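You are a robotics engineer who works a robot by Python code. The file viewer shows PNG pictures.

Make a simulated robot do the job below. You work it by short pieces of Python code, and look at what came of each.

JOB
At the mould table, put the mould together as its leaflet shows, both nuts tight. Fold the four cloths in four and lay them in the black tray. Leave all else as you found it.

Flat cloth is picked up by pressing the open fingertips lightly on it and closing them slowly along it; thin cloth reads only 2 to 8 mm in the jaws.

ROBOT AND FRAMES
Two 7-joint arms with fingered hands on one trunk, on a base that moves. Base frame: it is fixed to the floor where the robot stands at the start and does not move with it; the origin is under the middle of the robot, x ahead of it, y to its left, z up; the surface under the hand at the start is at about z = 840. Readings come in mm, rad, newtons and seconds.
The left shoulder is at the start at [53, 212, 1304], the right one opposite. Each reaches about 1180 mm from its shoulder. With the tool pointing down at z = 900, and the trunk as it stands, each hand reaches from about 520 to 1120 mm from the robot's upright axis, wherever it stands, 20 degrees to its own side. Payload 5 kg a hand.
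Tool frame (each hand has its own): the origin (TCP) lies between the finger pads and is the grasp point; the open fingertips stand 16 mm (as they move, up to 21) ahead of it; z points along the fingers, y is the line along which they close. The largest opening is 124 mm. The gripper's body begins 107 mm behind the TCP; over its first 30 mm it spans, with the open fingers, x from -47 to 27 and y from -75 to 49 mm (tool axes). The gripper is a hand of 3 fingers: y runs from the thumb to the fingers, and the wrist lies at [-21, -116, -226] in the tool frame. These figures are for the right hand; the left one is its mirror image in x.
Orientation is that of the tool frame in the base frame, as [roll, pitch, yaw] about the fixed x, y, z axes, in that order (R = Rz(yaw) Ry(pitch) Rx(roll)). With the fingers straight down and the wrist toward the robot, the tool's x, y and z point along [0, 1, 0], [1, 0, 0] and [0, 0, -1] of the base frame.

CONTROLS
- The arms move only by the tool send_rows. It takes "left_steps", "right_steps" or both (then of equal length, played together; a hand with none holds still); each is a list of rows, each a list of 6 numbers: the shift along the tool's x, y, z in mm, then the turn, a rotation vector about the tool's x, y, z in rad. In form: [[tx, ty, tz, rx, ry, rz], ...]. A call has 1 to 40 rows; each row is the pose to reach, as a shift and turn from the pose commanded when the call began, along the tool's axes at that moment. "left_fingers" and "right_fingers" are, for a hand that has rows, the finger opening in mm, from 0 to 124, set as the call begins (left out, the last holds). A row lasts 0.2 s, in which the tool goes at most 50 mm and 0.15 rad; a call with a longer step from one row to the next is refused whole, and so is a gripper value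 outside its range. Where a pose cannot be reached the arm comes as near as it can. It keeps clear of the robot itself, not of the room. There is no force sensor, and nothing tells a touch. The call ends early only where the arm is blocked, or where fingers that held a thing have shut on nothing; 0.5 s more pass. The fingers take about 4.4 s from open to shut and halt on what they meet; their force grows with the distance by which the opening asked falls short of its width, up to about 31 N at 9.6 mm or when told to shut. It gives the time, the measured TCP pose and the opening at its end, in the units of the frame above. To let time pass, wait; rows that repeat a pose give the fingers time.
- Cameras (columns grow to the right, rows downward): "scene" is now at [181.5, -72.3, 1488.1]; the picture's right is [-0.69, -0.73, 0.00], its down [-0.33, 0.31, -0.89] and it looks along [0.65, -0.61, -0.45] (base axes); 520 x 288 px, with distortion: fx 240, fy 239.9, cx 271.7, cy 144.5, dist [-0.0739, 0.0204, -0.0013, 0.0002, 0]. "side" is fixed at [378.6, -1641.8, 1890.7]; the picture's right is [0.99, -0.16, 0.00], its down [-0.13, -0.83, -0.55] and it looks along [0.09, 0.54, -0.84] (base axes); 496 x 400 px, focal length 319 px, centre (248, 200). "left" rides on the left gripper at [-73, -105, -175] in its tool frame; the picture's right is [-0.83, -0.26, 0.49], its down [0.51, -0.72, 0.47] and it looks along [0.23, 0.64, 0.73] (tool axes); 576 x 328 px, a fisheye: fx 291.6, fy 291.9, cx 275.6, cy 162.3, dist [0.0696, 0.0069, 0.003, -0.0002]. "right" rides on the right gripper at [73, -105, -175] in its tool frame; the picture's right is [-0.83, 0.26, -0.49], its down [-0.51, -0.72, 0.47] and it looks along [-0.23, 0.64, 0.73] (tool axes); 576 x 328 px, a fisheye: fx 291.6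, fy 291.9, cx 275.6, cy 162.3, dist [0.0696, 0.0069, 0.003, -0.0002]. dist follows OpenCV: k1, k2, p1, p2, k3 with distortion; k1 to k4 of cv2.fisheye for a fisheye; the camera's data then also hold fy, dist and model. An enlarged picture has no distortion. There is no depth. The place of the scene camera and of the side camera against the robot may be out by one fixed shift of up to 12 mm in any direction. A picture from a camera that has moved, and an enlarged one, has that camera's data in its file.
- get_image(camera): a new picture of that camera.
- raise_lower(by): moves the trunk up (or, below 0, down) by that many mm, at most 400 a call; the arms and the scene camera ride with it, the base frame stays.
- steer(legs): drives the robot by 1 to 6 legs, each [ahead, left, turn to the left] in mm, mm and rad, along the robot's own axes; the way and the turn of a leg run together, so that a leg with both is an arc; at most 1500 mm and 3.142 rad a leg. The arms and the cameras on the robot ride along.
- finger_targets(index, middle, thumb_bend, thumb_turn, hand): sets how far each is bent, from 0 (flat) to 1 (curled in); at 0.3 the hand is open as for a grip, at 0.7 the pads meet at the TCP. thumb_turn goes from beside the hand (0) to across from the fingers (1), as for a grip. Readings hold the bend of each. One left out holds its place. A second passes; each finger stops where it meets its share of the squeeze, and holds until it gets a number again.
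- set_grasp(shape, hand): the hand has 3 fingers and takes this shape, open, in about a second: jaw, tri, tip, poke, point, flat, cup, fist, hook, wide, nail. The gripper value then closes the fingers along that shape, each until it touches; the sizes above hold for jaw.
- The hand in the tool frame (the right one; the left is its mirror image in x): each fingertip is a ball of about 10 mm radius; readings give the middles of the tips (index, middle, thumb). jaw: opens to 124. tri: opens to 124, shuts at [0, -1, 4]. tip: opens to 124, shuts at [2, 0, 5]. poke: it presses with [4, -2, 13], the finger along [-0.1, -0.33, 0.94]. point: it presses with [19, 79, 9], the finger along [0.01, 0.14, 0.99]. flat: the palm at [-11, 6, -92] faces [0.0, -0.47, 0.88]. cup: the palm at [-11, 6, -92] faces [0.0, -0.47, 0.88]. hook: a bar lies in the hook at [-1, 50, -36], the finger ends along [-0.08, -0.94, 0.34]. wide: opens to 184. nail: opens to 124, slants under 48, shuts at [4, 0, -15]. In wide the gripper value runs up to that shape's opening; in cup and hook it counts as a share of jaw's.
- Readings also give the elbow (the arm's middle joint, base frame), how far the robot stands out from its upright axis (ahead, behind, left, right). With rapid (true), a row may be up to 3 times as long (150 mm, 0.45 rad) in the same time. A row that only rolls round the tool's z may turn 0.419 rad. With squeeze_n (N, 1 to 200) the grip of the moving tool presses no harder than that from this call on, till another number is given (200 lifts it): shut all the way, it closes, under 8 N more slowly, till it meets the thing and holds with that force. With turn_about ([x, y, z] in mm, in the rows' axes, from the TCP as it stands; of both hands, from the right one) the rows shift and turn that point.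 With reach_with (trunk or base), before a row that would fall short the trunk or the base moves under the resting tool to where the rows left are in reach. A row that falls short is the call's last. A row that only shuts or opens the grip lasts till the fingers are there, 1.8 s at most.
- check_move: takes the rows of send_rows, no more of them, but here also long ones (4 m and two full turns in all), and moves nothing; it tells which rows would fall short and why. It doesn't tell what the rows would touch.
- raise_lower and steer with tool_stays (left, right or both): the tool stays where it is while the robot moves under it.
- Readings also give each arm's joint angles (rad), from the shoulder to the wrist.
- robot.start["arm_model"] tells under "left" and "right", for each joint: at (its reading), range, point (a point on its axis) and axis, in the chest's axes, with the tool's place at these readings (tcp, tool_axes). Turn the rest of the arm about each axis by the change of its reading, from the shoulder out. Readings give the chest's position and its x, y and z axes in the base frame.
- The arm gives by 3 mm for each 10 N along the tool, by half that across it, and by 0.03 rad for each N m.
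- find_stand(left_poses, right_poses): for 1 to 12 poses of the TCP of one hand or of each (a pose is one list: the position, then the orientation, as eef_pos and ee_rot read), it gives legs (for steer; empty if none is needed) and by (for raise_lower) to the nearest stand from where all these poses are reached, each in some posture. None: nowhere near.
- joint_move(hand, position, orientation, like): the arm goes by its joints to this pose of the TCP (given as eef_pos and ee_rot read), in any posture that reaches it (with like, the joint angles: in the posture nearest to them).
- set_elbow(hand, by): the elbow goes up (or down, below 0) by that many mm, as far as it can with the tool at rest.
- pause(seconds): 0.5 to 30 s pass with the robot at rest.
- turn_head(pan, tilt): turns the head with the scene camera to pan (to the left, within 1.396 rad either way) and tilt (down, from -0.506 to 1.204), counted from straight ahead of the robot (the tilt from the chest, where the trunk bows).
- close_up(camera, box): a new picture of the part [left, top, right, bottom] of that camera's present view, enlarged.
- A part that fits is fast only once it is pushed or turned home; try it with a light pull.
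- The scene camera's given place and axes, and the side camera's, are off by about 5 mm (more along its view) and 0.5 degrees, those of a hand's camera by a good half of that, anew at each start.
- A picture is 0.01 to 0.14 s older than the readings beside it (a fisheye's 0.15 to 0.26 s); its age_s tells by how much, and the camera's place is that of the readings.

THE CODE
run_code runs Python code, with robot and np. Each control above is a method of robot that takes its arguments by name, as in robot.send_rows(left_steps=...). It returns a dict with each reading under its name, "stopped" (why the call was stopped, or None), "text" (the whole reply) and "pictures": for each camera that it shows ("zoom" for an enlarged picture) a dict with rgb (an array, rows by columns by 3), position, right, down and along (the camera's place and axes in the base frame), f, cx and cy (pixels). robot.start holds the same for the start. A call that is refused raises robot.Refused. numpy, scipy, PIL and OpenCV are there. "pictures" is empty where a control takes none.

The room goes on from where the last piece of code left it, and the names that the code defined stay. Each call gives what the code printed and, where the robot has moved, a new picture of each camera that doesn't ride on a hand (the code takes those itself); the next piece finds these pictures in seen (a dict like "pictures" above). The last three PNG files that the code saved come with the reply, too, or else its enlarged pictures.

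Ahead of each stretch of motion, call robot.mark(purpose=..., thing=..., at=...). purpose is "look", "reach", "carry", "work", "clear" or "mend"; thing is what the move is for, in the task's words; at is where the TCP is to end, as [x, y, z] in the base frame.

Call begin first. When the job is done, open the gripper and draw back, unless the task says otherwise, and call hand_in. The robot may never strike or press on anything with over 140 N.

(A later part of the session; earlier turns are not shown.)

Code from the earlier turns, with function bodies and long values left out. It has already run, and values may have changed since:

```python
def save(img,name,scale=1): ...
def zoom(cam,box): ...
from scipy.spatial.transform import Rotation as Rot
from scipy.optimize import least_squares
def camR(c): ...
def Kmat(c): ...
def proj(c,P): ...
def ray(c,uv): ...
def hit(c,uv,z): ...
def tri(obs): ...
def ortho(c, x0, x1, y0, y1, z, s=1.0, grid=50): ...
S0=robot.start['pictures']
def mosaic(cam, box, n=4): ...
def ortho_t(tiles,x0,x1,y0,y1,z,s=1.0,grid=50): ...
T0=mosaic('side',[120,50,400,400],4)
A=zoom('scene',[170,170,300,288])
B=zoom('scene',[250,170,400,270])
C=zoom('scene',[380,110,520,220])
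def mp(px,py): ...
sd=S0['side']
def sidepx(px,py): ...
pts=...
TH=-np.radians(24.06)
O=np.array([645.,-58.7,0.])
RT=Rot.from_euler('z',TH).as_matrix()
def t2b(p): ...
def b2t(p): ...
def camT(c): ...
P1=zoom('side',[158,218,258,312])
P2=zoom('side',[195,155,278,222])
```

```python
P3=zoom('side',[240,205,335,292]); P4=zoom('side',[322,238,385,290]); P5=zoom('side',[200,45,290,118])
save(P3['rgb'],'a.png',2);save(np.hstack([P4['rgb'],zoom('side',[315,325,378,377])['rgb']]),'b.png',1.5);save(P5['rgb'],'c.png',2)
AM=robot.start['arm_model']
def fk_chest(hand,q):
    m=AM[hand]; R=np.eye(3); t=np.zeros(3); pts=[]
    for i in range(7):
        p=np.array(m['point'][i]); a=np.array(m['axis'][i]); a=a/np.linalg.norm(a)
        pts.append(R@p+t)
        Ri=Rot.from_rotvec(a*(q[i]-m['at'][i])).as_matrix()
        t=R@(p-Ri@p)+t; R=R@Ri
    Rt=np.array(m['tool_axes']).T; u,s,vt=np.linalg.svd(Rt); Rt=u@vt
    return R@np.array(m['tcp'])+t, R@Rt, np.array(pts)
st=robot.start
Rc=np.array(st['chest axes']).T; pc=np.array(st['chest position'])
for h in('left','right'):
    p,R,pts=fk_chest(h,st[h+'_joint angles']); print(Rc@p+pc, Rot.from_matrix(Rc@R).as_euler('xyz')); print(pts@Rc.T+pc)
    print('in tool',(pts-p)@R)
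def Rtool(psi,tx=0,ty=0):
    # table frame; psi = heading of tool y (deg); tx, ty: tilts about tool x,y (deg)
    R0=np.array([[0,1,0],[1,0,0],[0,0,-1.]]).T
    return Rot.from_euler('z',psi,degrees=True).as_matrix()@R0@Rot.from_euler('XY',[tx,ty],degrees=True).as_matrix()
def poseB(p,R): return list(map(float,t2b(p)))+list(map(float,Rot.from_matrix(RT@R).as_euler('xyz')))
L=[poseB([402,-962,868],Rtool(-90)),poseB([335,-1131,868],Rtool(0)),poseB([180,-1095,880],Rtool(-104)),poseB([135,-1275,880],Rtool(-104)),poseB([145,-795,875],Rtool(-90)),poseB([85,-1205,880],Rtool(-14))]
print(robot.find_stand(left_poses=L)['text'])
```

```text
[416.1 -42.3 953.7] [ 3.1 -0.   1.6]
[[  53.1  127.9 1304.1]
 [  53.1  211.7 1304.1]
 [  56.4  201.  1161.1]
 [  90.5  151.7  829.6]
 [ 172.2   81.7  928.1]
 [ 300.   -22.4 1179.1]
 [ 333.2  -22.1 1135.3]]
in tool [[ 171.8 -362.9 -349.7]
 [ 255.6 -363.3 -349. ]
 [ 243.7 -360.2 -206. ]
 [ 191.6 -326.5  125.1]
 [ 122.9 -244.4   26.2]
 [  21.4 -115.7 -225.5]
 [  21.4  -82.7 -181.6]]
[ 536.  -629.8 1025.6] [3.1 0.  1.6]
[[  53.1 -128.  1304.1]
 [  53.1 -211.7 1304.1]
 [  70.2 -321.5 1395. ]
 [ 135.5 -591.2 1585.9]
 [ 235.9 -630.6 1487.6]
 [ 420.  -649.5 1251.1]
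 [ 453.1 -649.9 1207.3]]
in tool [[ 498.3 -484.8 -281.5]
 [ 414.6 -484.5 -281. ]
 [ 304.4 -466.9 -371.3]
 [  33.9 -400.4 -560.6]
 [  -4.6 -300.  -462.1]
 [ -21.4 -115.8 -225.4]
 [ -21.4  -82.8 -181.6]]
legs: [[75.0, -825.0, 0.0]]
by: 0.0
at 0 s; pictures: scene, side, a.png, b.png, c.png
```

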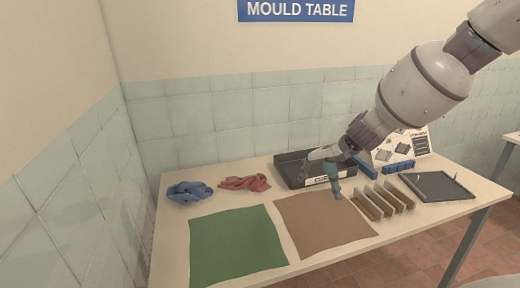

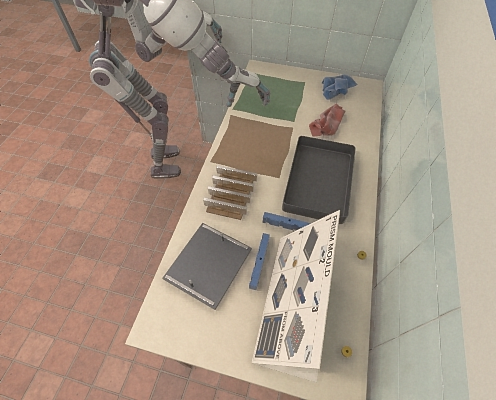

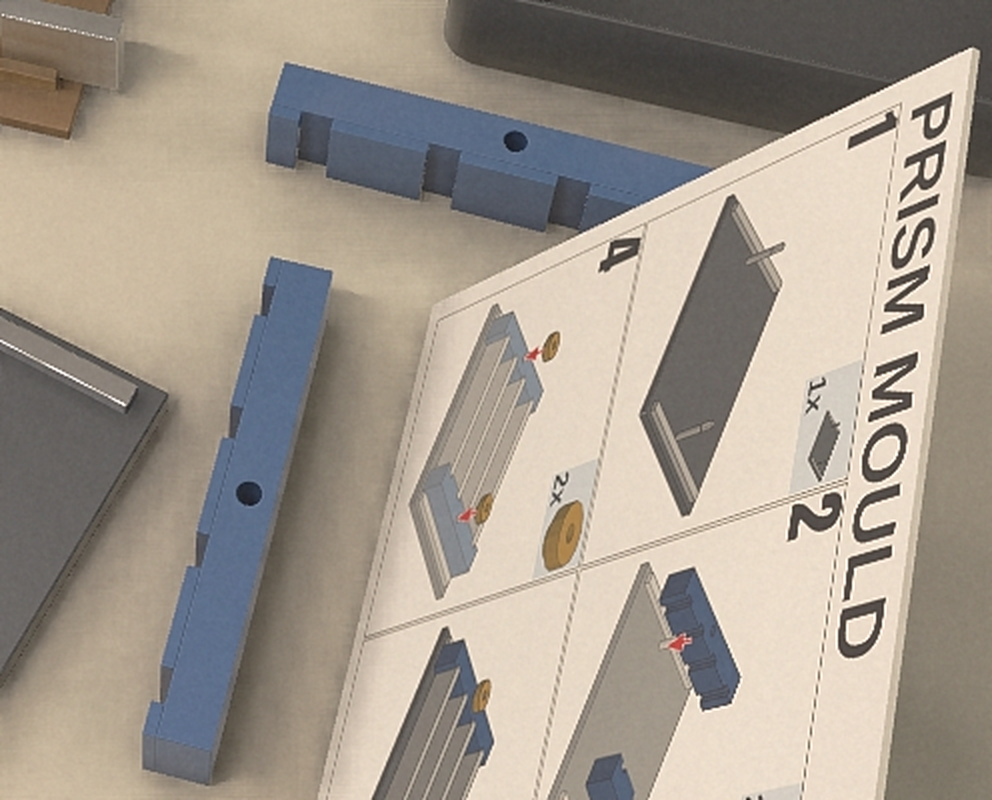

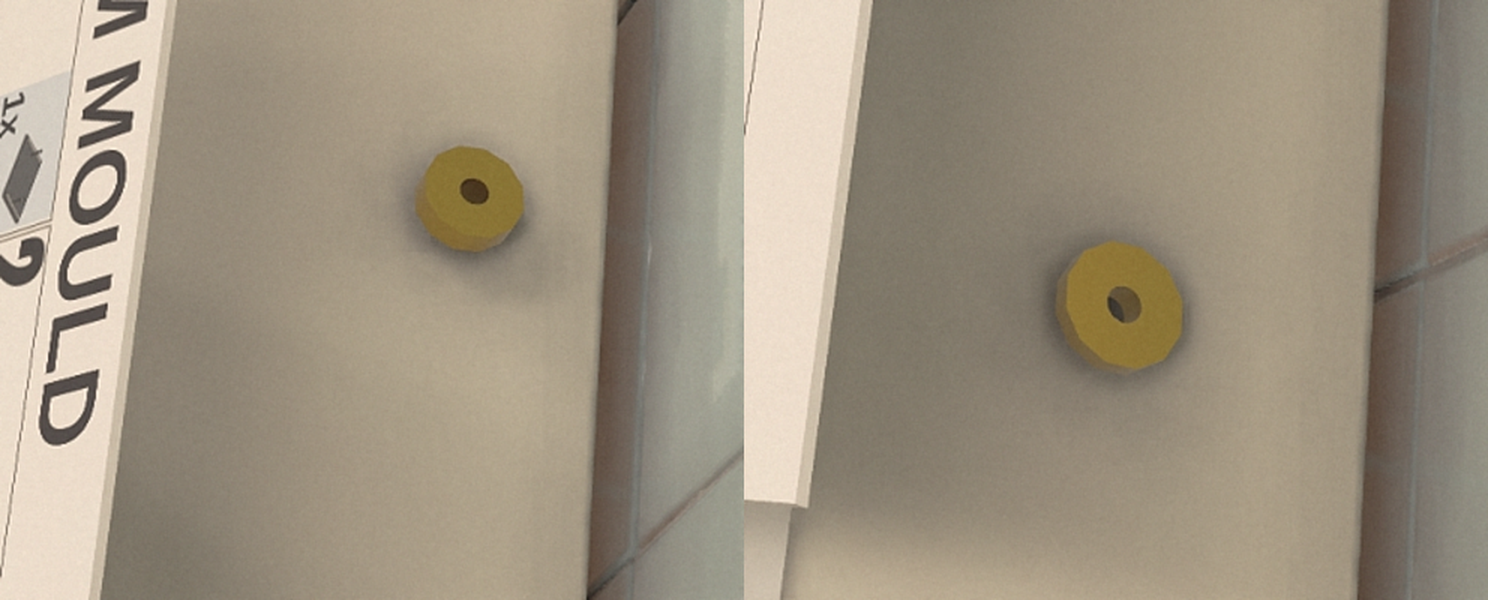

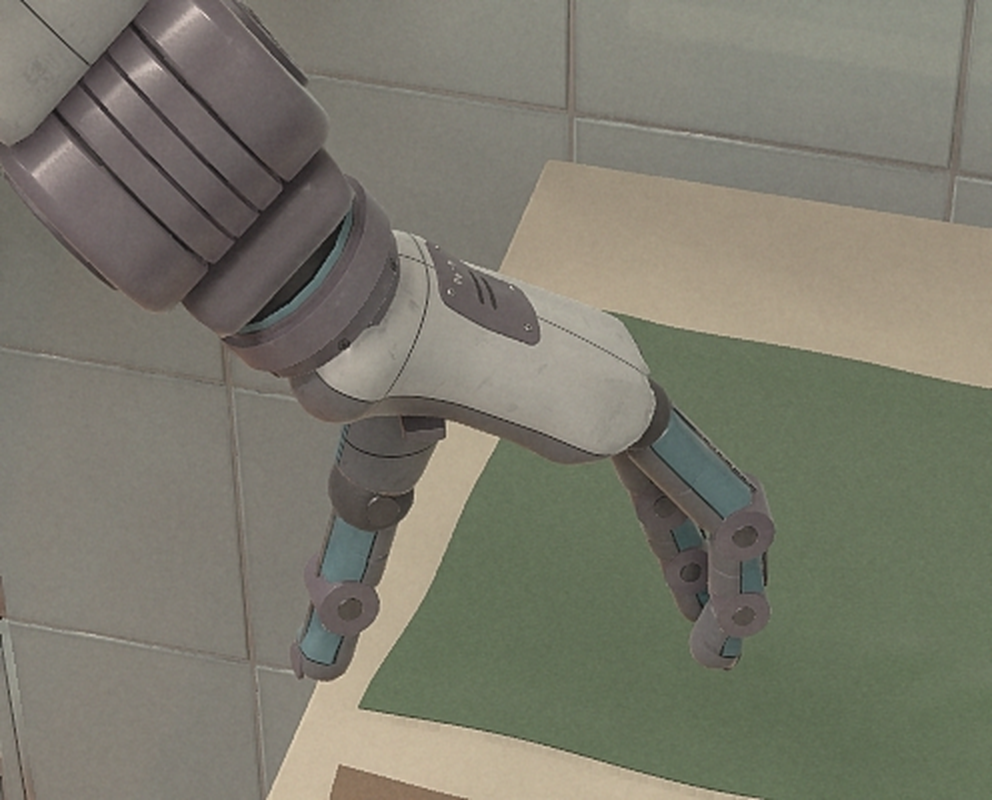

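```python
RNG={h:np.array(AM[h]['range']) for h in AM}
_ax={h:np.array(AM[h]['axis'])/np.linalg.norm(AM[h]['axis'],axis=1)[:,None] for h in AM}
_pt={h:np.array(AM[h]['point']) for h in AM}; _at={h:np.array(AM[h]['at']) for h in AM}
def _on(R): u,s,vt=np.linalg.svd(R); return u@vt
_Rt={h:_on(np.array(AM[h]['tool_axes']).T) for h in AM}; _tcp={h:np.array(AM[h]['tcp']) for h in AM}
def rod(a,t):
    K=np.array([[0,-a[2],a[1]],[a[2],0,-a[0]],[-a[1],a[0],0]]); return np.eye(3)+np.sin(t)*K+(1-np.cos(t))*K@K
def fkJ(h,q,ch):
    pc,Rc=ch; R=Rc.copy(); t=pc.copy(); P=np.zeros((7,3)); Aa=np.zeros((7,3))
    for i in range(7):
        p=_pt[h][i]; a=_ax[h][i]; P[i]=R@p+t; Aa[i]=R@a
        Ri=rod(a,q[i]-_at[h][i]); t=R@(p-Ri@p)+t; R=R@Ri
    x=R@_tcp[h]+t
    J=np.vstack([np.cross(Aa,x-P).T/300,Aa.T])
    return x,R@_Rt[h],P,J
def chestT(X,Y,hd,dz=0):
    Rz=Rot.from_euler('z',hd,degrees=True).as_matrix()
    return np.array([X,Y,0.])+Rz@np.array([38,0,1311.2+dz]), Rz@_on(np.array(robot.start['chest axes']).T)
def ik(h,p,R,ch,q0,it=60,k=0.15,qref=None):
    q=np.array(q0,float); lo,hi=RNG[h].T; mid=(lo+hi)/2; half=(hi-lo)/2
    for i in range(it):
        x,Rx,P,J=fkJ(h,q,ch)
        e=np.r_[(p-x)/300,Rot.from_matrix(R@Rx.T).as_rotvec()]
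        n=np.linalg.norm(e); 
        if n>0.3: e*=0.3/n
        Jp=J.T@np.linalg.inv(J@J.T+1e-4*np.eye(6))
        g=-((q-mid)/half)**5 if qref is None else (np.array(qref)-q)
        dq=Jp@e+(np.eye(7)-Jp@J)@g*(k if i<it-6 else 0)
        q=np.clip(q+dq,lo+0.01,hi-0.01)
    x,Rx,P,J=fkJ(h,q,ch)
    return q,np.linalg.norm(p-x)+300*np.linalg.norm(Rot.from_matrix(R@Rx.T).as_rotvec()),P
def margin(h,q): lo,hi=RNG[h].T; return np.minimum(q-lo,hi-q)
np.set_printoptions(precision=2,suppress=True,linewidth=170)
Lp=[([402,-962,868],-90),([180,-1095,880],-104),([335,-1131,868],0),([135,-1275,880],-104),([145,-795,875],-90),([145,-955,875],-90),([85,-1205,880],-14),([230,-1165,880],-14)]
for stand in [(-450,-1150,0),(-450,-1250,0),(-400,-1250,0)]:
    print(stand); ch=chestT(*stand)
    for p,psi in Lp:
        q,e,P=ik('left',np.array(p,float),Rtool(psi),ch,[0.5,1.2,-0.3,1.5,0,-0.7,-1.0],it=150)
        print(p,psi,q,round(e,1),margin('left',q).min().round(2),P[3].round())
```

```text
(-450, -1150, 0)
[402, -962, 868] -90 [ 1.43  0.51 -0.98  0.97  1.65 -1.37 -1.31] 0.0 0.63 [  -4. -733. 1112.]
[180, -1095, 880] -104 [ 1.32  0.69 -1.15  1.72  1.64 -1.25 -0.97] 0.0 0.76 [ -67. -658. 1092.]
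[335, -1131, 868] 0 [ 1.1   0.36 -0.86  1.67  0.31 -1.46  0.84] 0.0 0.55 [ -70. -793.  981.]
[135, -1275, 880] -104 [ 1.35  0.43 -1.26  1.73  1.46 -1.18 -0.68] 0.0 0.78 [ -10. -771. 1068.]
[145, -795, 875] -90 [ 0.94  1.12 -0.73  1.74  1.79 -1.28 -1.22] 0.0 0.73 [-245. -518. 1127.]
[145, -955, 875] -90 [ 1.08  0.96 -0.92  1.87  1.62 -1.19 -0.91] 0.0 0.64 [-180. -563. 1095.]
[85, -1205, 880] -14 [ 0.79  0.35 -0.9   2.22  0.14 -1.7   0.78] 0.0 0.29 [-181. -799.  897.]
[230, -1165, 880] -14 [ 1.09  0.48 -0.99  1.94  0.42 -1.45  0.83] 0.0 0.56 [ -86. -743.  992.]
(-450, -1250, 0)
[402, -962, 868] -90 [ 1.44  0.58 -0.96  0.87  1.7  -1.44 -1.45] 0.0 0.57 [ -16. -801. 1126.]
[180, -1095, 880] -104 [ 1.28  0.84 -1.09  1.72  1.72 -1.29 -1.12] 0.0 0.72 [-111. -703. 1108.]
[335, -1131, 868] 0 [ 1.    0.48 -0.7   1.73  0.36 -1.42  0.71] 0.0 0.59 [-110. -840.  972.]
[135, -1275, 880] -104 [ 1.32  0.61 -1.2   1.81  1.53 -1.2  -0.79] 0.0 0.7 [ -50. -792. 1077.]
[145, -795, 875] -90 [ 0.89  1.18 -0.64  1.59  1.87 -1.36 -1.41] 0.0 0.64 [-268. -603. 1145.]
[145, -955, 875] -90 [ 0.99  1.07 -0.8   1.8   1.73 -1.24 -1.1 ] 0.0 0.71 [-224. -631. 1116.]
[85, -1205, 880] -14 [ 0.86  0.66 -0.92  2.31  0.33 -1.56  0.89] 0.0 0.2 [-186. -769.  965.]
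[230, -1165, 880] -14 [ 1.01  0.65 -0.87  2.    0.5  -1.38  0.73] 0.0 0.51 [-135. -772. 1000.]
(-400, -1250, 0)
[402, -962, 868] -90 [ 1.36  0.7  -0.97  1.12  1.73 -1.39 -1.34] 0.0 0.62 [  -9. -751. 1114.]
[180, -1095, 880] -104 [ 1.21  0.91 -1.07  1.86  1.7  -1.25 -1.06] 0.0 0.65 [ -91. -681. 1107.]
[335, -1131, 868] 0 [ 0.94  0.52 -0.7   1.87  0.34 -1.47  0.76] 0.0 0.54 [ -88. -819.  962.]
[135, -1275, 880] -104 [ 1.28  0.65 -1.21  1.95  1.48 -1.18 -0.7 ] 0.0 0.57 [ -17. -775. 1071.]
[145, -795, 875] -90 [ 0.66  1.25 -0.46  1.72  1.88 -1.32 -1.4 ] 0.0 0.68 [-264. -589. 1155.]
[145, -955, 875] -90 [ 0.86  1.14 -0.71  1.93  1.72 -1.2  -1.07] 0.0 0.58 [-214. -613. 1122.]
[85, -1205, 880] -14 [ 0.71  0.62 -0.85  2.41  0.24 -1.63  0.84] 0.0 0.1 [-183. -781.  932.]
[230, -1165, 880] -14 [ 0.96  0.7  -0.89  2.12  0.47 -1.41  0.8 ] 0.0 0.39 [-107. -753.  999.]
at 0 s; pictures: none, as the robot has not moved
```

```python
Ct=camT(C)
print('other table corner',hit(Ct,(401,65),839),hit(Ct,(520,103),839),hit(Ct,(520,40),839))
print('wall',hit(camT(P4),(440,130),0),hit(camT(P4),(432,380),0), 'table back',hit(camT(P4),(400,200),839))
print('nut1',hit(camT(P4),(474/1.5,191/1.5),851))
# mould features
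p1=camT(P1)
for n,uv in dict(c_nl=(450,39),c_fl=(868,254),c_fr=(558,774),c_nr=(108,511),sL=(620,192),sR=(363,581)).items(): print(n,hit(p1,np.array(uv)/2,851))
print('stud tops',hit(p1,(612/2,131/2),906),hit(p1,(343/2,531/2),906))
p3=camT(P3)
for n,uv in dict(h1=(515,141),h2=(248,493),a=(272,257),b=(333,271),c=(212,750),d=(143,733),e=(286,63),f=(268,110)).items(): print(n,hit(p3,np.array(uv)/2,879))
print('bottom',hit(p3,(210/2,784/2),839),hit(p3,(143/2,768/2),839),hit(p3,(266/2,159/2),839))
save(ortho(p3,280,520,-1260,-900,879,4,20),'a.png')
save(ortho(p1,0,320,-1360,-1020,851,3,20),'b.png')
save(ortho(camT(P2),40,260,-1000,-760,885,4,20),'c.png')
```

```text
other table corner [  414.01 -2194.44   839.  ] [  182.65 -2200.29   839.  ] [  414.38 -2737.94   839.  ]
wall [ 995.66 -555.6    -0.  ] [ 998.   -771.28    0.  ] table back [  716.17 -1038.09   839.  ]
nut1 [  673.98 -1018.12   851.  ]
c_nl [   91.87 -1040.07   851.  ]
c_fl [  293.68 -1092.24   851.  ]
c_fr [  234.36 -1326.33   851.  ]
c_nr [   31.7  -1275.27   851.  ]
sL [  185.49 -1091.44   851.  ]
sR [  138.52 -1275.98   851.  ]
stud tops [  185.73 -1090.74   906.  ] [  138.74 -1274.83   906.  ]
h1 [ 402.38 -964.46  879.  ]
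h2 [  335.24 -1135.37   879.  ]
a [  321.43 -1038.8    879.  ]
b [  345.47 -1038.66   879.  ]
c [  345.55 -1231.65   879.  ]
d [  320.7  -1231.96   879.  ]
e [ 306.8  -952.61  879.  ]
f [ 304.85 -975.63  879.  ]
bottom [  345.62 -1231.16   839.  ] [  320.75 -1231.7    839.  ] [ 305.55 -975.45  839.  ]
at 0 s; pictures: a.png, b.png, c.png
```

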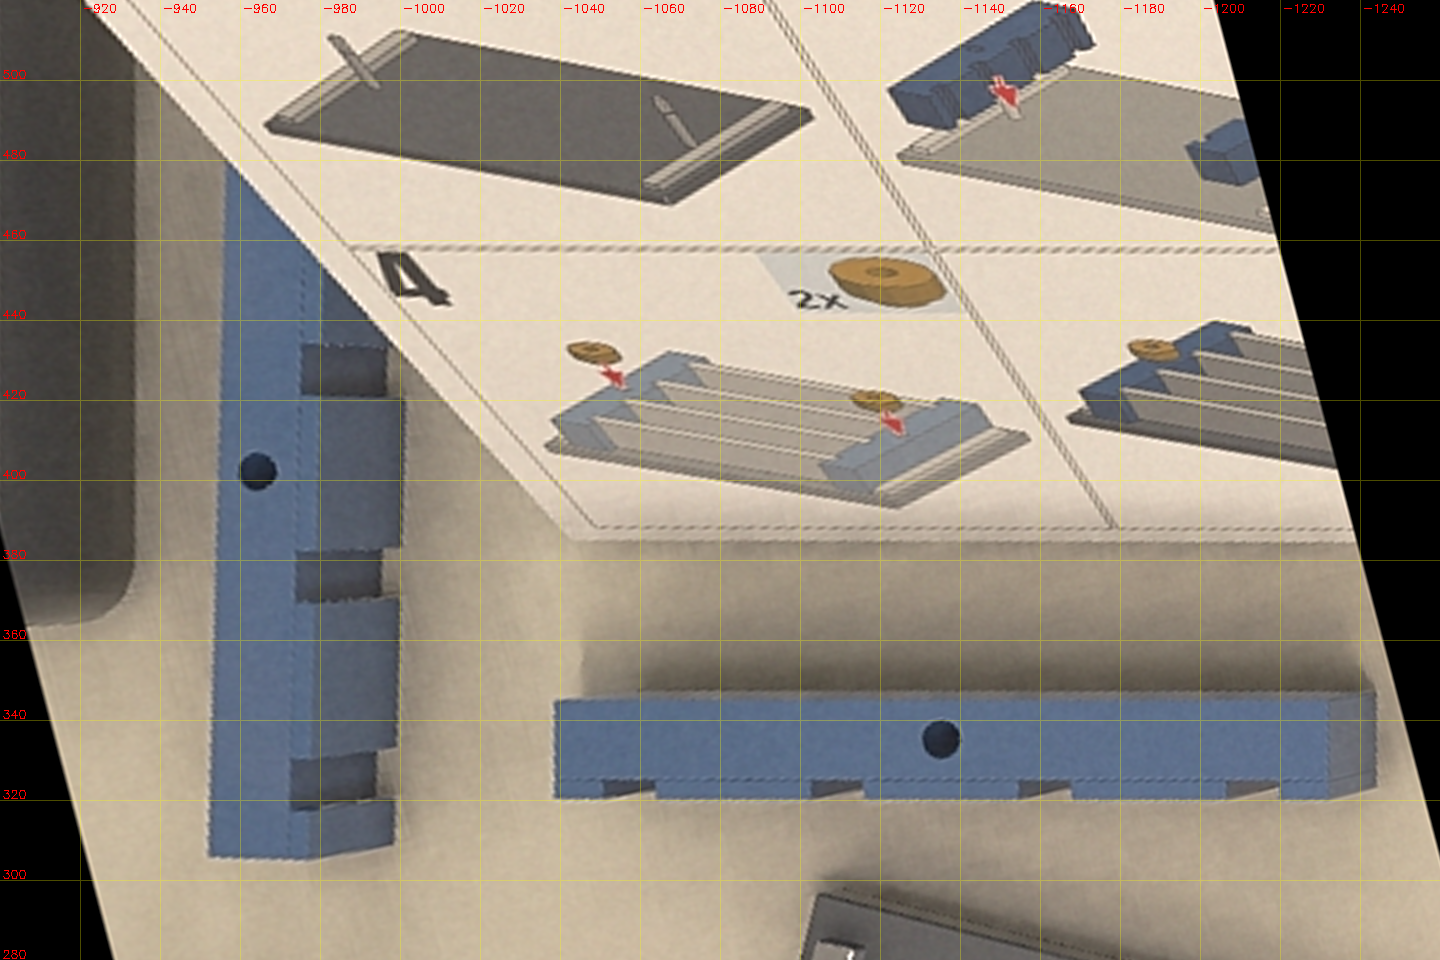

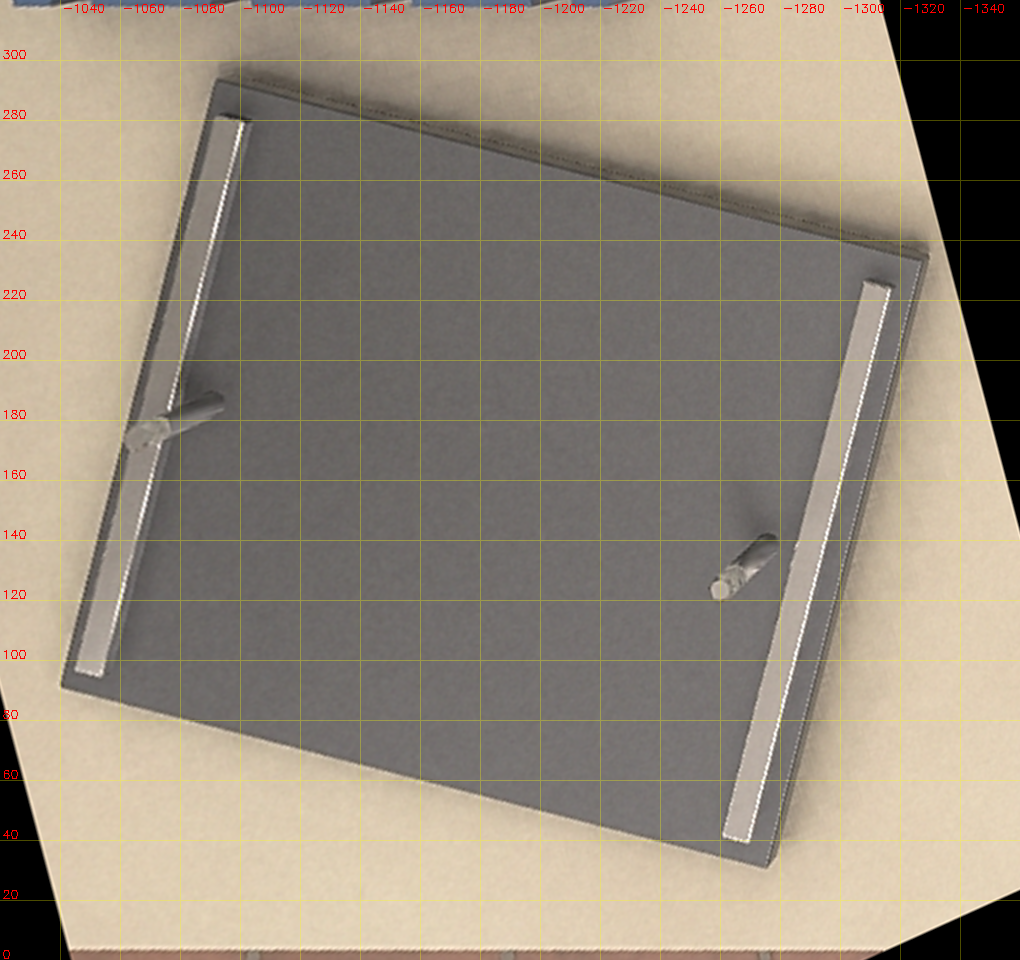

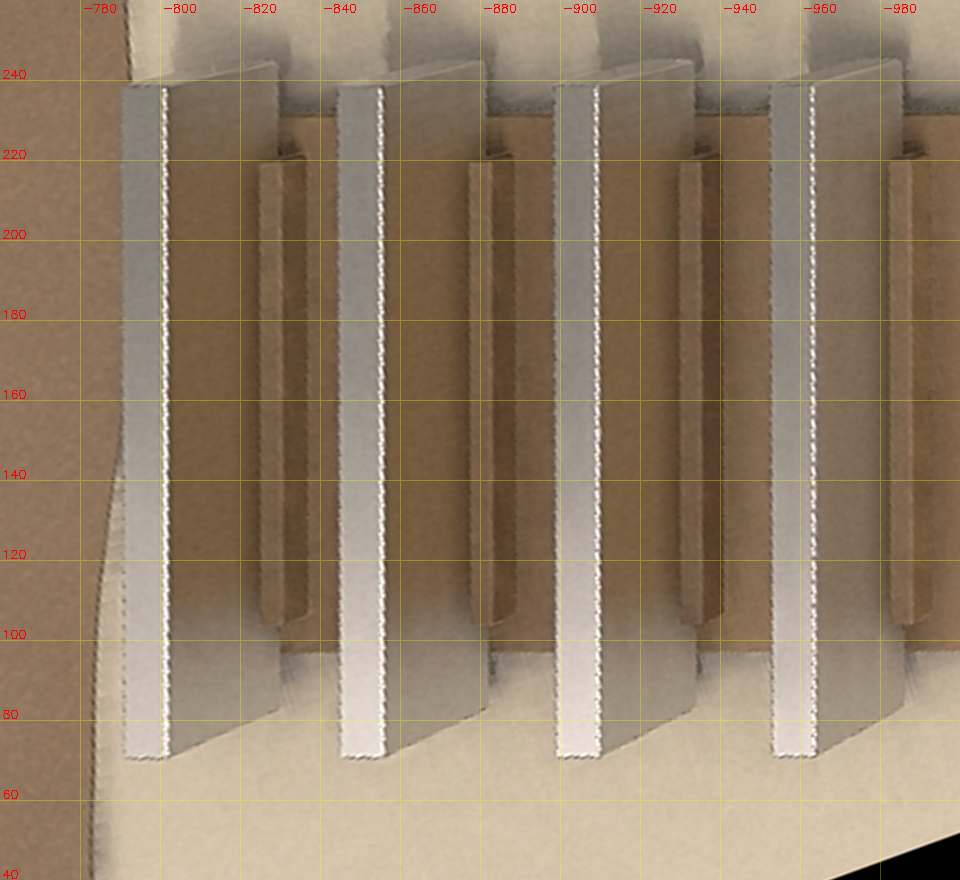

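```python
LAST={'r':robot.start}
def upd(r):
    if 'left_eef_pos' in r: LAST['r']=r
    if r.get('stopped'): print('STOPPED:',r['stopped'])
    return r
def mark(purpose,thing,at): robot.mark(purpose=purpose,thing=thing,at=[float(x) for x in t2b(at)])
def pose(h,r=None):
    r=r or LAST['r']; return b2t(r[h+'_eef_pos']), RT.T@Rot.from_euler('xyz',r[h+'_ee_rot']).as_matrix()
def standT(r=None):
    r=r or LAST['r']; x,y,hd=r['robot x, y, heading']; p=b2t([x,y,0]); return p[0],p[1],np.degrees(hd-TH)
def chest(r=None):
    r=r or LAST['r']; return b2t(r['chest position']), RT.T@_on(np.array(r['chest axes']).T)
def ang(R):
    psi=np.degrees(np.arctan2(R[1,1],R[0,1])); 
    psi=np.degrees(np.arctan2(-R[0,0],R[1,0])) if abs(R[2,1])>abs(R[2,0]) else psi
    e=Rot.from_matrix(Rtool(psi).T@R).as_euler('XYZ',degrees=True); return np.array([psi,e[0],e[1]])
def status(hs=('left','right')):
    r=LAST['r']; print('t',r['time'],'stand',np.array(standT()),'chest',chest()[0])
    for h in hs:
        p,R=pose(h); print(h,p,ang(R),'open',r[h+'_opening'],r[h+'_shape'],'q',np.array(r[h+'_joint angles']),'elb',b2t(r[h+'_elbow']).round())
mark('reach','mould end block',[-35,-1240,954])
r=upd(robot.steer(legs=[[-40,-300,-0.417],[140,-690,0]]))
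r=upd(robot.turn_head(pan=0.1,tilt=0.85))
status(); print(r['text'])
```

```text
t 10.7 stand [ -457.52 -1195.82    -1.26] chest [ -423.85 -1195.68  1311.3 ]
left [  -43.1  -1245.15   953.9 ] [-1.2  -0.09  0.4 ] open 123.6 jaw q [ 0.38 -0.07 -0.74  2.49 -0.51 -2.    0.38] elb [ -365. -1045.   830.]
right [   64.93 -1835.17  1024.7 ] [-1.42 -0.02 -0.29] open 123.8 jaw q [ 0.17  2.27 -0.63  1.96  0.28  0.06  1.84] elb [ -335. -1789.  1585.]
time: 10.7
left_eef_pos: [98.0, -1178.1, 953.9]
left_ee_rot: [3.14, -0.007, 1.13]
left_opening: 123.6
left_shape: jaw
left_bend: [0.3, 0.3, 0.3, 0.97]
left_fingertips: [[-9.1, 70.5, 4.4], [16.3, 71.0, 5.2], [0.5, -71.8, 2.0]]
left_joint angles: [0.384, -0.075, -0.742, 2.494, -0.508, -1.995, 0.38]
left_elbow: [-113.9, -864.0, 830.1]
right_eef_pos: [-43.9, -1760.9, 1024.7]
right_ee_rot: [-3.142, 0.005, 1.126]
right_opening: 123.8
right_shape: jaw
right_bend: [0.3, 0.3, 0.3, 0.97]
right_fingertips: [[9.6, 71.7, 4.2], [-16.5, 72.2, 4.6], [-0.2, -72.0, 1.6]]
right_joint angles: [0.175, 2.271, -0.63, 1.958, 0.276, 0.056, 1.843]
right_elbow: [-390.1, -1556.1, 1585.1]
trunk travel left (down, up): [-492.0, 71.0]
robot x, y, heading: [-260.3, -964.1, -0.442]
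stands out: [630.0, 260.0, 280.0, 730.0]
chest position: [-229.5, -977.7, 1311.3]
chest axes: [[0.8467, -0.398, -0.3531], [0.4254, 0.905, 0.0], [0.3195, -0.1502, 0.9356]]
head pan, tilt: [0.099, 0.848]
at 11 s; pictures: scene, side
```

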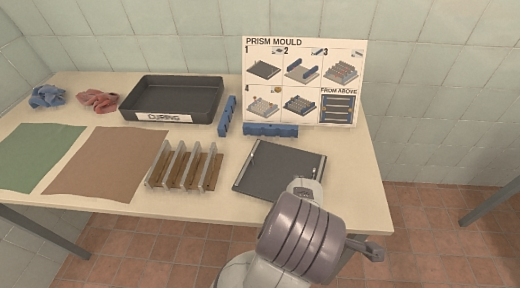

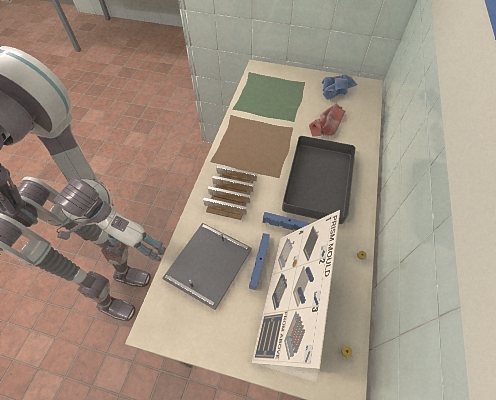

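```python
def img(cam): return camT(robot.get_image(camera=cam)['pictures'][cam])
def zoomT(cam,box): return camT(zoom(cam,box))
def zoomAt(cam,P,half,c=None):
    c=c or img(cam); H,W=c['rgb'].shape[:2]
    u,v=proj(c,np.array(P,float)); hw=half; hh=half*H/W
    u=np.clip(u,hw,W-hw); v=np.clip(v,hh,H-hh)
    return zoomT(cam,[u-hw,v-hh,u+hw,v+hh])
T1=[camT(t) for t in mosaic('scene',[0,20,400,220],5)]
save(ortho_t(T1,-50,750,-1550,-350,839,1.2,100),'a.png')
save(ortho_t(T1,40,520,-1340,-760,879,2.5,20),'b.png')
L0=img('left'); save(L0['rgb'],'c.png',2)
```

```text
at 11 s; pictures: a.png, b.png, c.png
```

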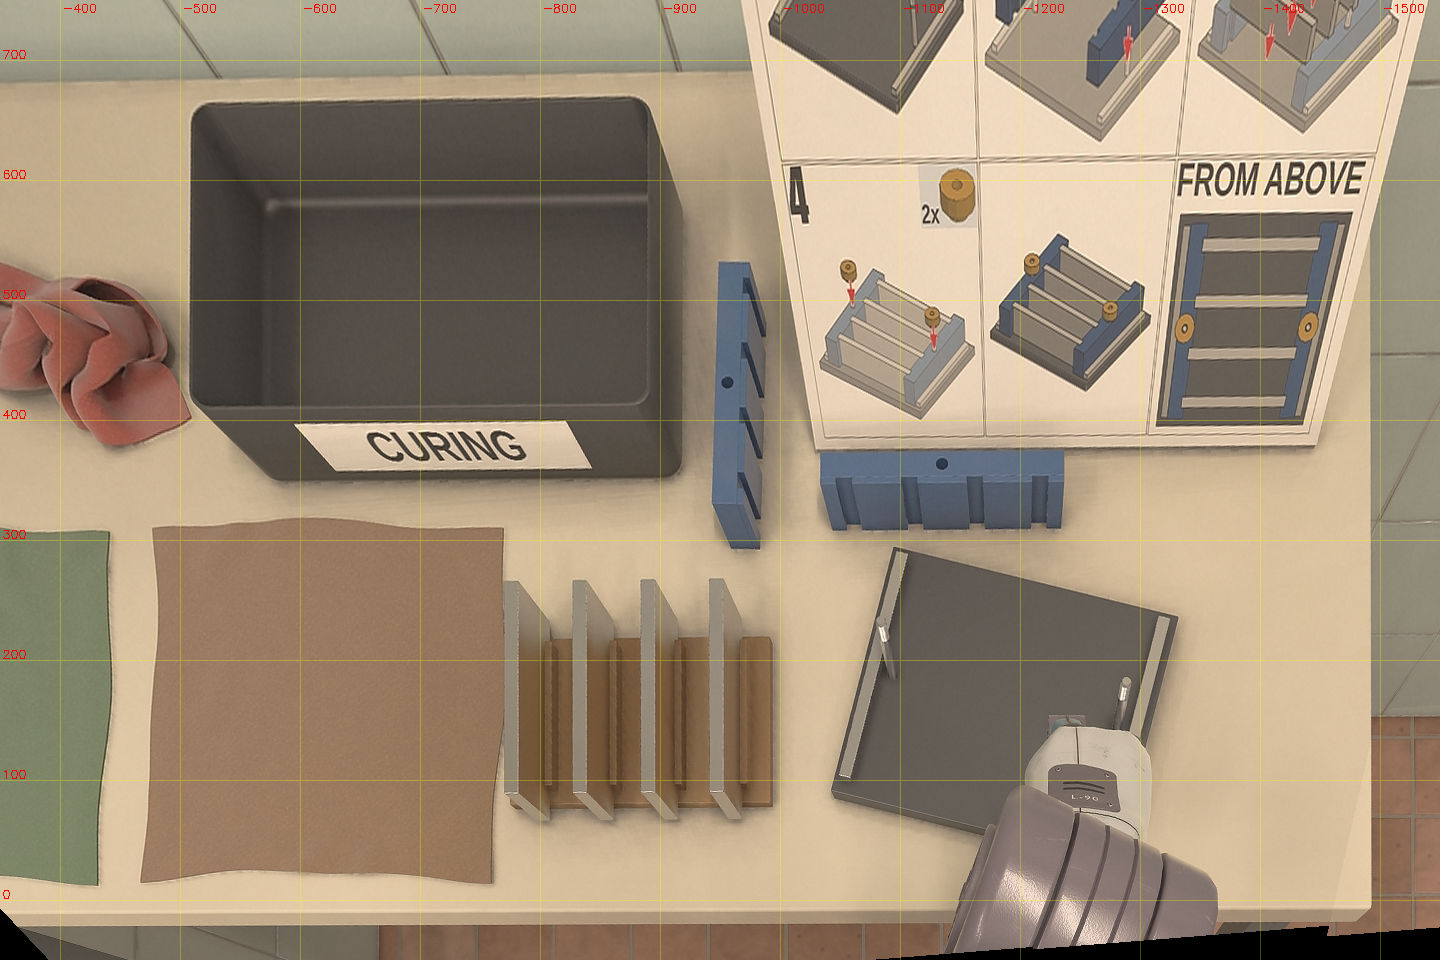

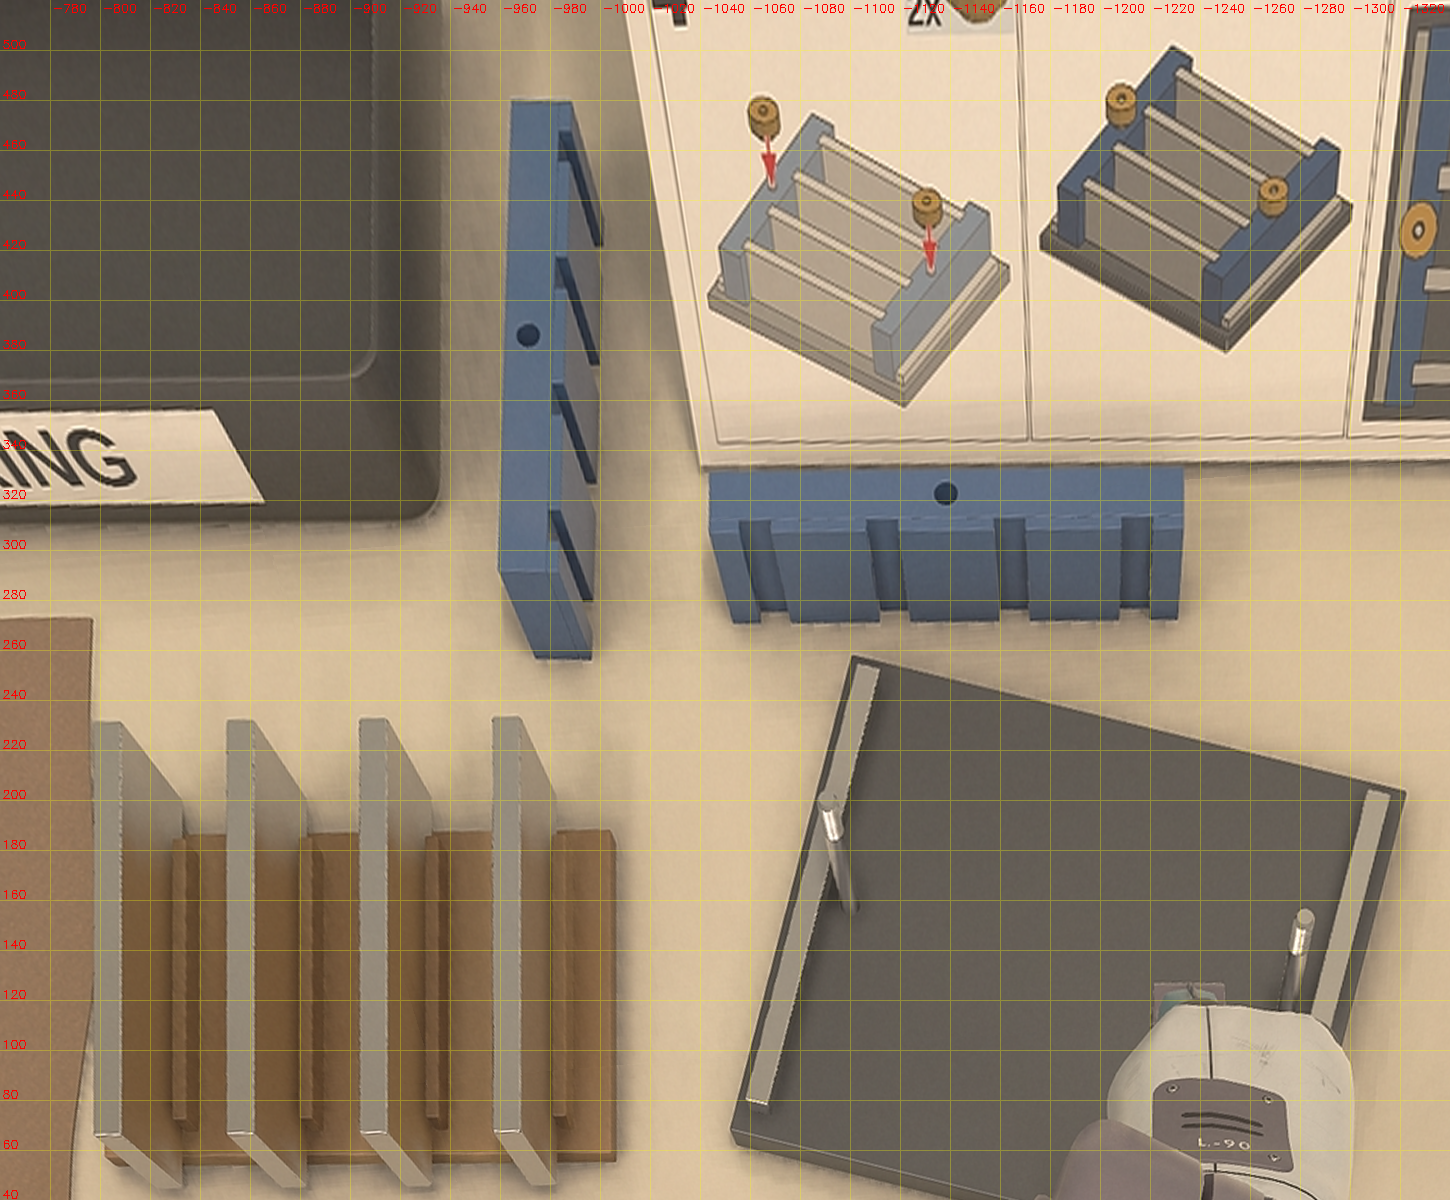

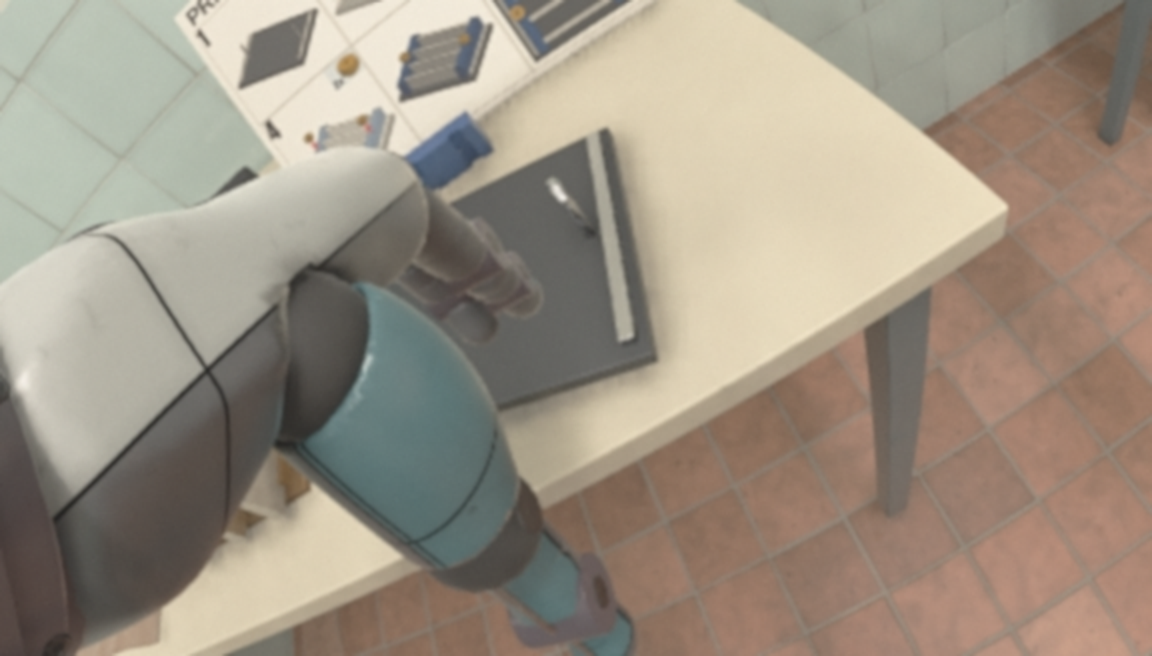

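```python
sdT=camT(S0['side']); sc1=T1[0]; sc0=camT(S0['scene'])
def oxy(px,py,x1,y1,s,z): return np.array([x1-py/s,y1-px/s,z])
def dirfrom(c,P): d=P-c['position']; return d/np.linalg.norm(d)
sb=lambda px,py: oxy(px,py,520,-760,2.5,879)
sa=lambda px,py: oxy(px,py,750,-350,1.2,839)
da=lambda px,py: oxy(px,py,520,-900,4,879)
db=lambda px,py: oxy(px,py,320,-1020,3,851)
dc=lambda px,py: oxy(px,py,260,-760,4,885)
dm=lambda px,py: oxy(px,py,850,100,0.9,839)
pairs={'h1':(da(258,471),sb(528,335),'blk'),'h2':(da(941,739),sb(945.5,493),'blk'),
'b2bl':(da(555,701),sb(710,473),'blk'),'b2br':(da(1329,699),sb(1184,467),'blk'),'b2fl':(da(555,799),sb(709,533),'blk'),'b2fr':(da(1329,799),sb(1184,527),'blk'),
'b1nl':(da(208,857),sb(499,571),'blk'),
'p1n':(dc(124,759),sb(94,1136),'pl'),'p2n':(dc(341,758),sb(227,1134),'pl'),'p3n':(dc(557,758),sb(360,1133),'pl'),'p4n':(dc(773,757),sb(494,1132),'pl'),
'p1f':(dc(123,86),sb(94,722),'pl'),'p2f':(dc(339,86),sb(227,720),'pl'),'p3f':(dc(555,86),sb(359,718),'pl'),'p4f':(dc(770,85),sb(493,717),'pl'),
'bfl':(db(217,79),sb(852,655),'base'),'bfr':(db(921,257),sb(1407,791),'base'),'bnl':(db(61,686),sb(731,1129),'base'),
'sL':(db(135,439),sb(827,800),'stud'),'sR':(db(720,590),sb(1305,917),'stud'),
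'c1':(dm(499,471),sa(152,527),'tab'),'c2':(dm(772,474),sa(504,527),'tab'),'c3':(dm(492,743),sa(140,882),'tab'),'c4':(dm(764,747),sa(493,884),'tab'),
'c5':(dm(466,473),sa(110,531),'tab'),'c6':(dm(459,746),sa(98,886),'tab'),'tc':(dm(1433,767),sa(1371,907),'tab')}
OBS=[]  # (point, camkey, cam, unit ray)
for k,(a,b,g) in pairs.items():
    OBS.append((k,'side',sdT,dirfrom(sdT,a))); OBS.append((k,'scene',sc1,dirfrom(sc1,b)))
grp={k:v[2] for k,v in pairs.items()}
def addobs(k,key,c,uv): OBS.append((k,key,c,ray(c,uv)[0]))
At,Bt=camT(A),camT(B)
for k,c,uv in [('c5',At,(330,78.5)),('c6',At,(392.5,227)),('c1',At,(350,73)),('c3',At,(418.5,217)),('c4',Bt,(410.5,185)),('tc',Ct,(431,216)),('bfl',Ct,(115,164)),('sL',Ct,(171,168.5)),('sR',Ct,(273,162.5)),('h2',Ct,(119.5,136.5)),('h1',Ct,(26,135.5))]: addobs(k,'scene',c,uv)
r0=camT(S0['right']); l0=camT(S0['left'])
for k,uv in [('c5',(237,124.7)),('c6',(59,223)),('c1',(253,142)),('c3',(79,249))]: addobs(k,'right',r0,uv)
addobs('c6','left',l0,(568,30))
for k,uv in [('tc',(503.5,103)),('bfr',(303.5,63.5)),('sR',(275.5,90))]: addobs(k,'left',L0,uv)
def applycorr(c,x):
    d=dict(c); R=camR(c); d['position']=c['position']+R@x[:3]; R2=R@Rot.from_rotvec(x[3:6]).as_matrix()
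    d['right'],d['down'],d['along']=R2.T; return d
keys=['side','scene','left','right']; names=list(pairs); gs=['tab','base','blk','pl','stud']
sig={'side':(7,0.007),'scene':(7,0.007),'left':(3.5,0.006),'right':(3.5,0.006)}
def res(x,ret=False):
    cc={k:x[6*i:6*i+6] for i,k in enumerate(keys)}; zs=dict(zip(gs,x[24:29])); P={n:np.r_[x[29+2*i:31+2*i],zs[grp[n]]] for i,n in enumerate(names)}
    out=[]
    for n,key,c,d in OBS:
        R=camR(c); o=c['position']+R@cc[key][:3]; dd=R@Rot.from_rotvec(cc[key][3:]).apply(R.T@d)
        v=P[n]-o; e=v-dd*(v@dd); out.append(e/(0.6 if key in('side','scene') else 1.5))
    if ret: return cc,zs,P,out
    for k in keys: out+= [cc[k][:3]/sig[k][0],cc[k][3:]/sig[k][1]]
    out.append([(zs['tab']-840)/3])
    return np.concatenate(out)
x0=np.r_[np.zeros(24),839,851,879,885,906,np.concatenate([pairs[n][0][:2] for n in names])]
s=least_squares(res,x0,x_scale=np.r_[np.tile([1,1,1,.001,.001,.001],4),np.ones(len(x0)-24)],loss='soft_l1')
CORR,zs,PW,out=res(s.x,True)
for k in keys: print(k,CORR[k][:3],np.degrees(CORR[k][3:]))
print(zs)
for n in names: print(n,PW[n],[ (o[1][:2],round(float(np.linalg.norm(e)),1)) for o,e in zip(OBS,out) if o[0]==n])
```

```text
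side [ 0.    5.26 -0.38] [ 0.09 -0.05 -0.14]
scene [ 9.57 -4.38 -4.39] [ 0.26 -0.59  0.22]
left [-0.75  2.01  0.62] [-0.26  0.09 -0.31]
right [-6.87 -2.56  0.65] [ 0.17 -0.32 -0.  ]
{'tab': np.float64(839.5196925369586), 'base': np.float64(851.421338434309), 'blk': np.float64(878.5176242243263), 'pl': np.float64(885.7228271198381), 'stud': np.float64(908.2857776910502)}
h1 [ 401.93 -967.71  878.52] [('si', 0.3), ('sc', 0.6), ('sc', 0.6)]
h2 [  335.54 -1138.79   878.52] [('si', 0.1), ('sc', 0.7), ('sc', 2.2)]
b2bl [  344.67 -1042.26   878.52] [('si', 0.2), ('sc', 0.3)]
b2br [  345.7  -1235.42   878.52] [('si', 0.4), ('sc', 0.4)]
b2fl [  320.16 -1042.12   878.52] [('si', 0.4), ('sc', 0.4)]
b2fr [  320.91 -1235.5    878.52] [('si', 0.4), ('sc', 0.4)]
b1nl [ 305.41 -955.87  878.52] [('si', 0.5), ('sc', 0.6)]
p1n [  70.22 -796.22  885.72] [('si', 0.1), ('sc', 0.1)]
p2n [  70.74 -850.35  885.72] [('si', 0.1), ('sc', 0.1)]
p3n [  70.95 -904.28  885.72] [('si', 0.2), ('sc', 0.2)]
p4n [  71.33 -958.34  885.72] [('si', 0.2), ('sc', 0.1)]
p1f [ 237.96 -795.28  885.72] [('si', 0.4), ('sc', 0.4)]
p2f [ 238.27 -849.34  885.72] [('si', 0.1), ('sc', 0.1)]
p3f [ 238.52 -903.11  885.72] [('si', 0.4), ('sc', 0.4)]
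p4f [ 238.87 -957.07  885.72] [('si', 0.0), ('sc', 0.0)]
bfl [  294.03 -1096.     851.42] [('si', 0.5), ('sc', 0.9), ('sc', 2.4)]
bfr [  235.48 -1331.35   851.42] [('si', 1.0), ('sc', 0.8), ('le', 0.3)]
bnl [   92.26 -1045.12   851.42] [('si', 0.6), ('sc', 0.5)]
sL [  186.21 -1096.25   908.29] [('si', 0.9), ('sc', 0.1), ('sc', 0.9)]
sR [  140.2  -1280.39   908.29] [('si', 0.6), ('sc', 0.1), ('sc', 0.4), ('le', 1.0)]
c1 [ 325.49 -459.44  839.52] [('si', 1.0), ('sc', 0.8), ('sc', 0.3), ('ri', 1.1)]
c2 [ 323.33 -762.22  839.52] [('si', 1.1), ('sc', 1.2)]
c3 [  22.38 -451.45  839.52] [('si', 1.5), ('sc', 0.5), ('sc', 0.6), ('ri', 0.3)]
c4 [  20.43 -754.46  839.52] [('si', 1.0), ('sc', 0.4), ('sc', 2.0)]
c5 [ 323.08 -421.92  839.52] [('si', 0.3), ('sc', 0.8), ('sc', 0.4), ('ri', 0.4)]
c6 [  19.54 -413.98  839.52] [('si', 1.1), ('sc', 1.2), ('sc', 0.8), ('ri', 0.2), ('le', 0.5)]
tc [   -0.04 -1495.99   839.52] [('si', 0.3), ('sc', 0.4), ('sc', 0.9), ('le', 1.7)]
at 11 s; pictures: none, as the robot has not moved
```

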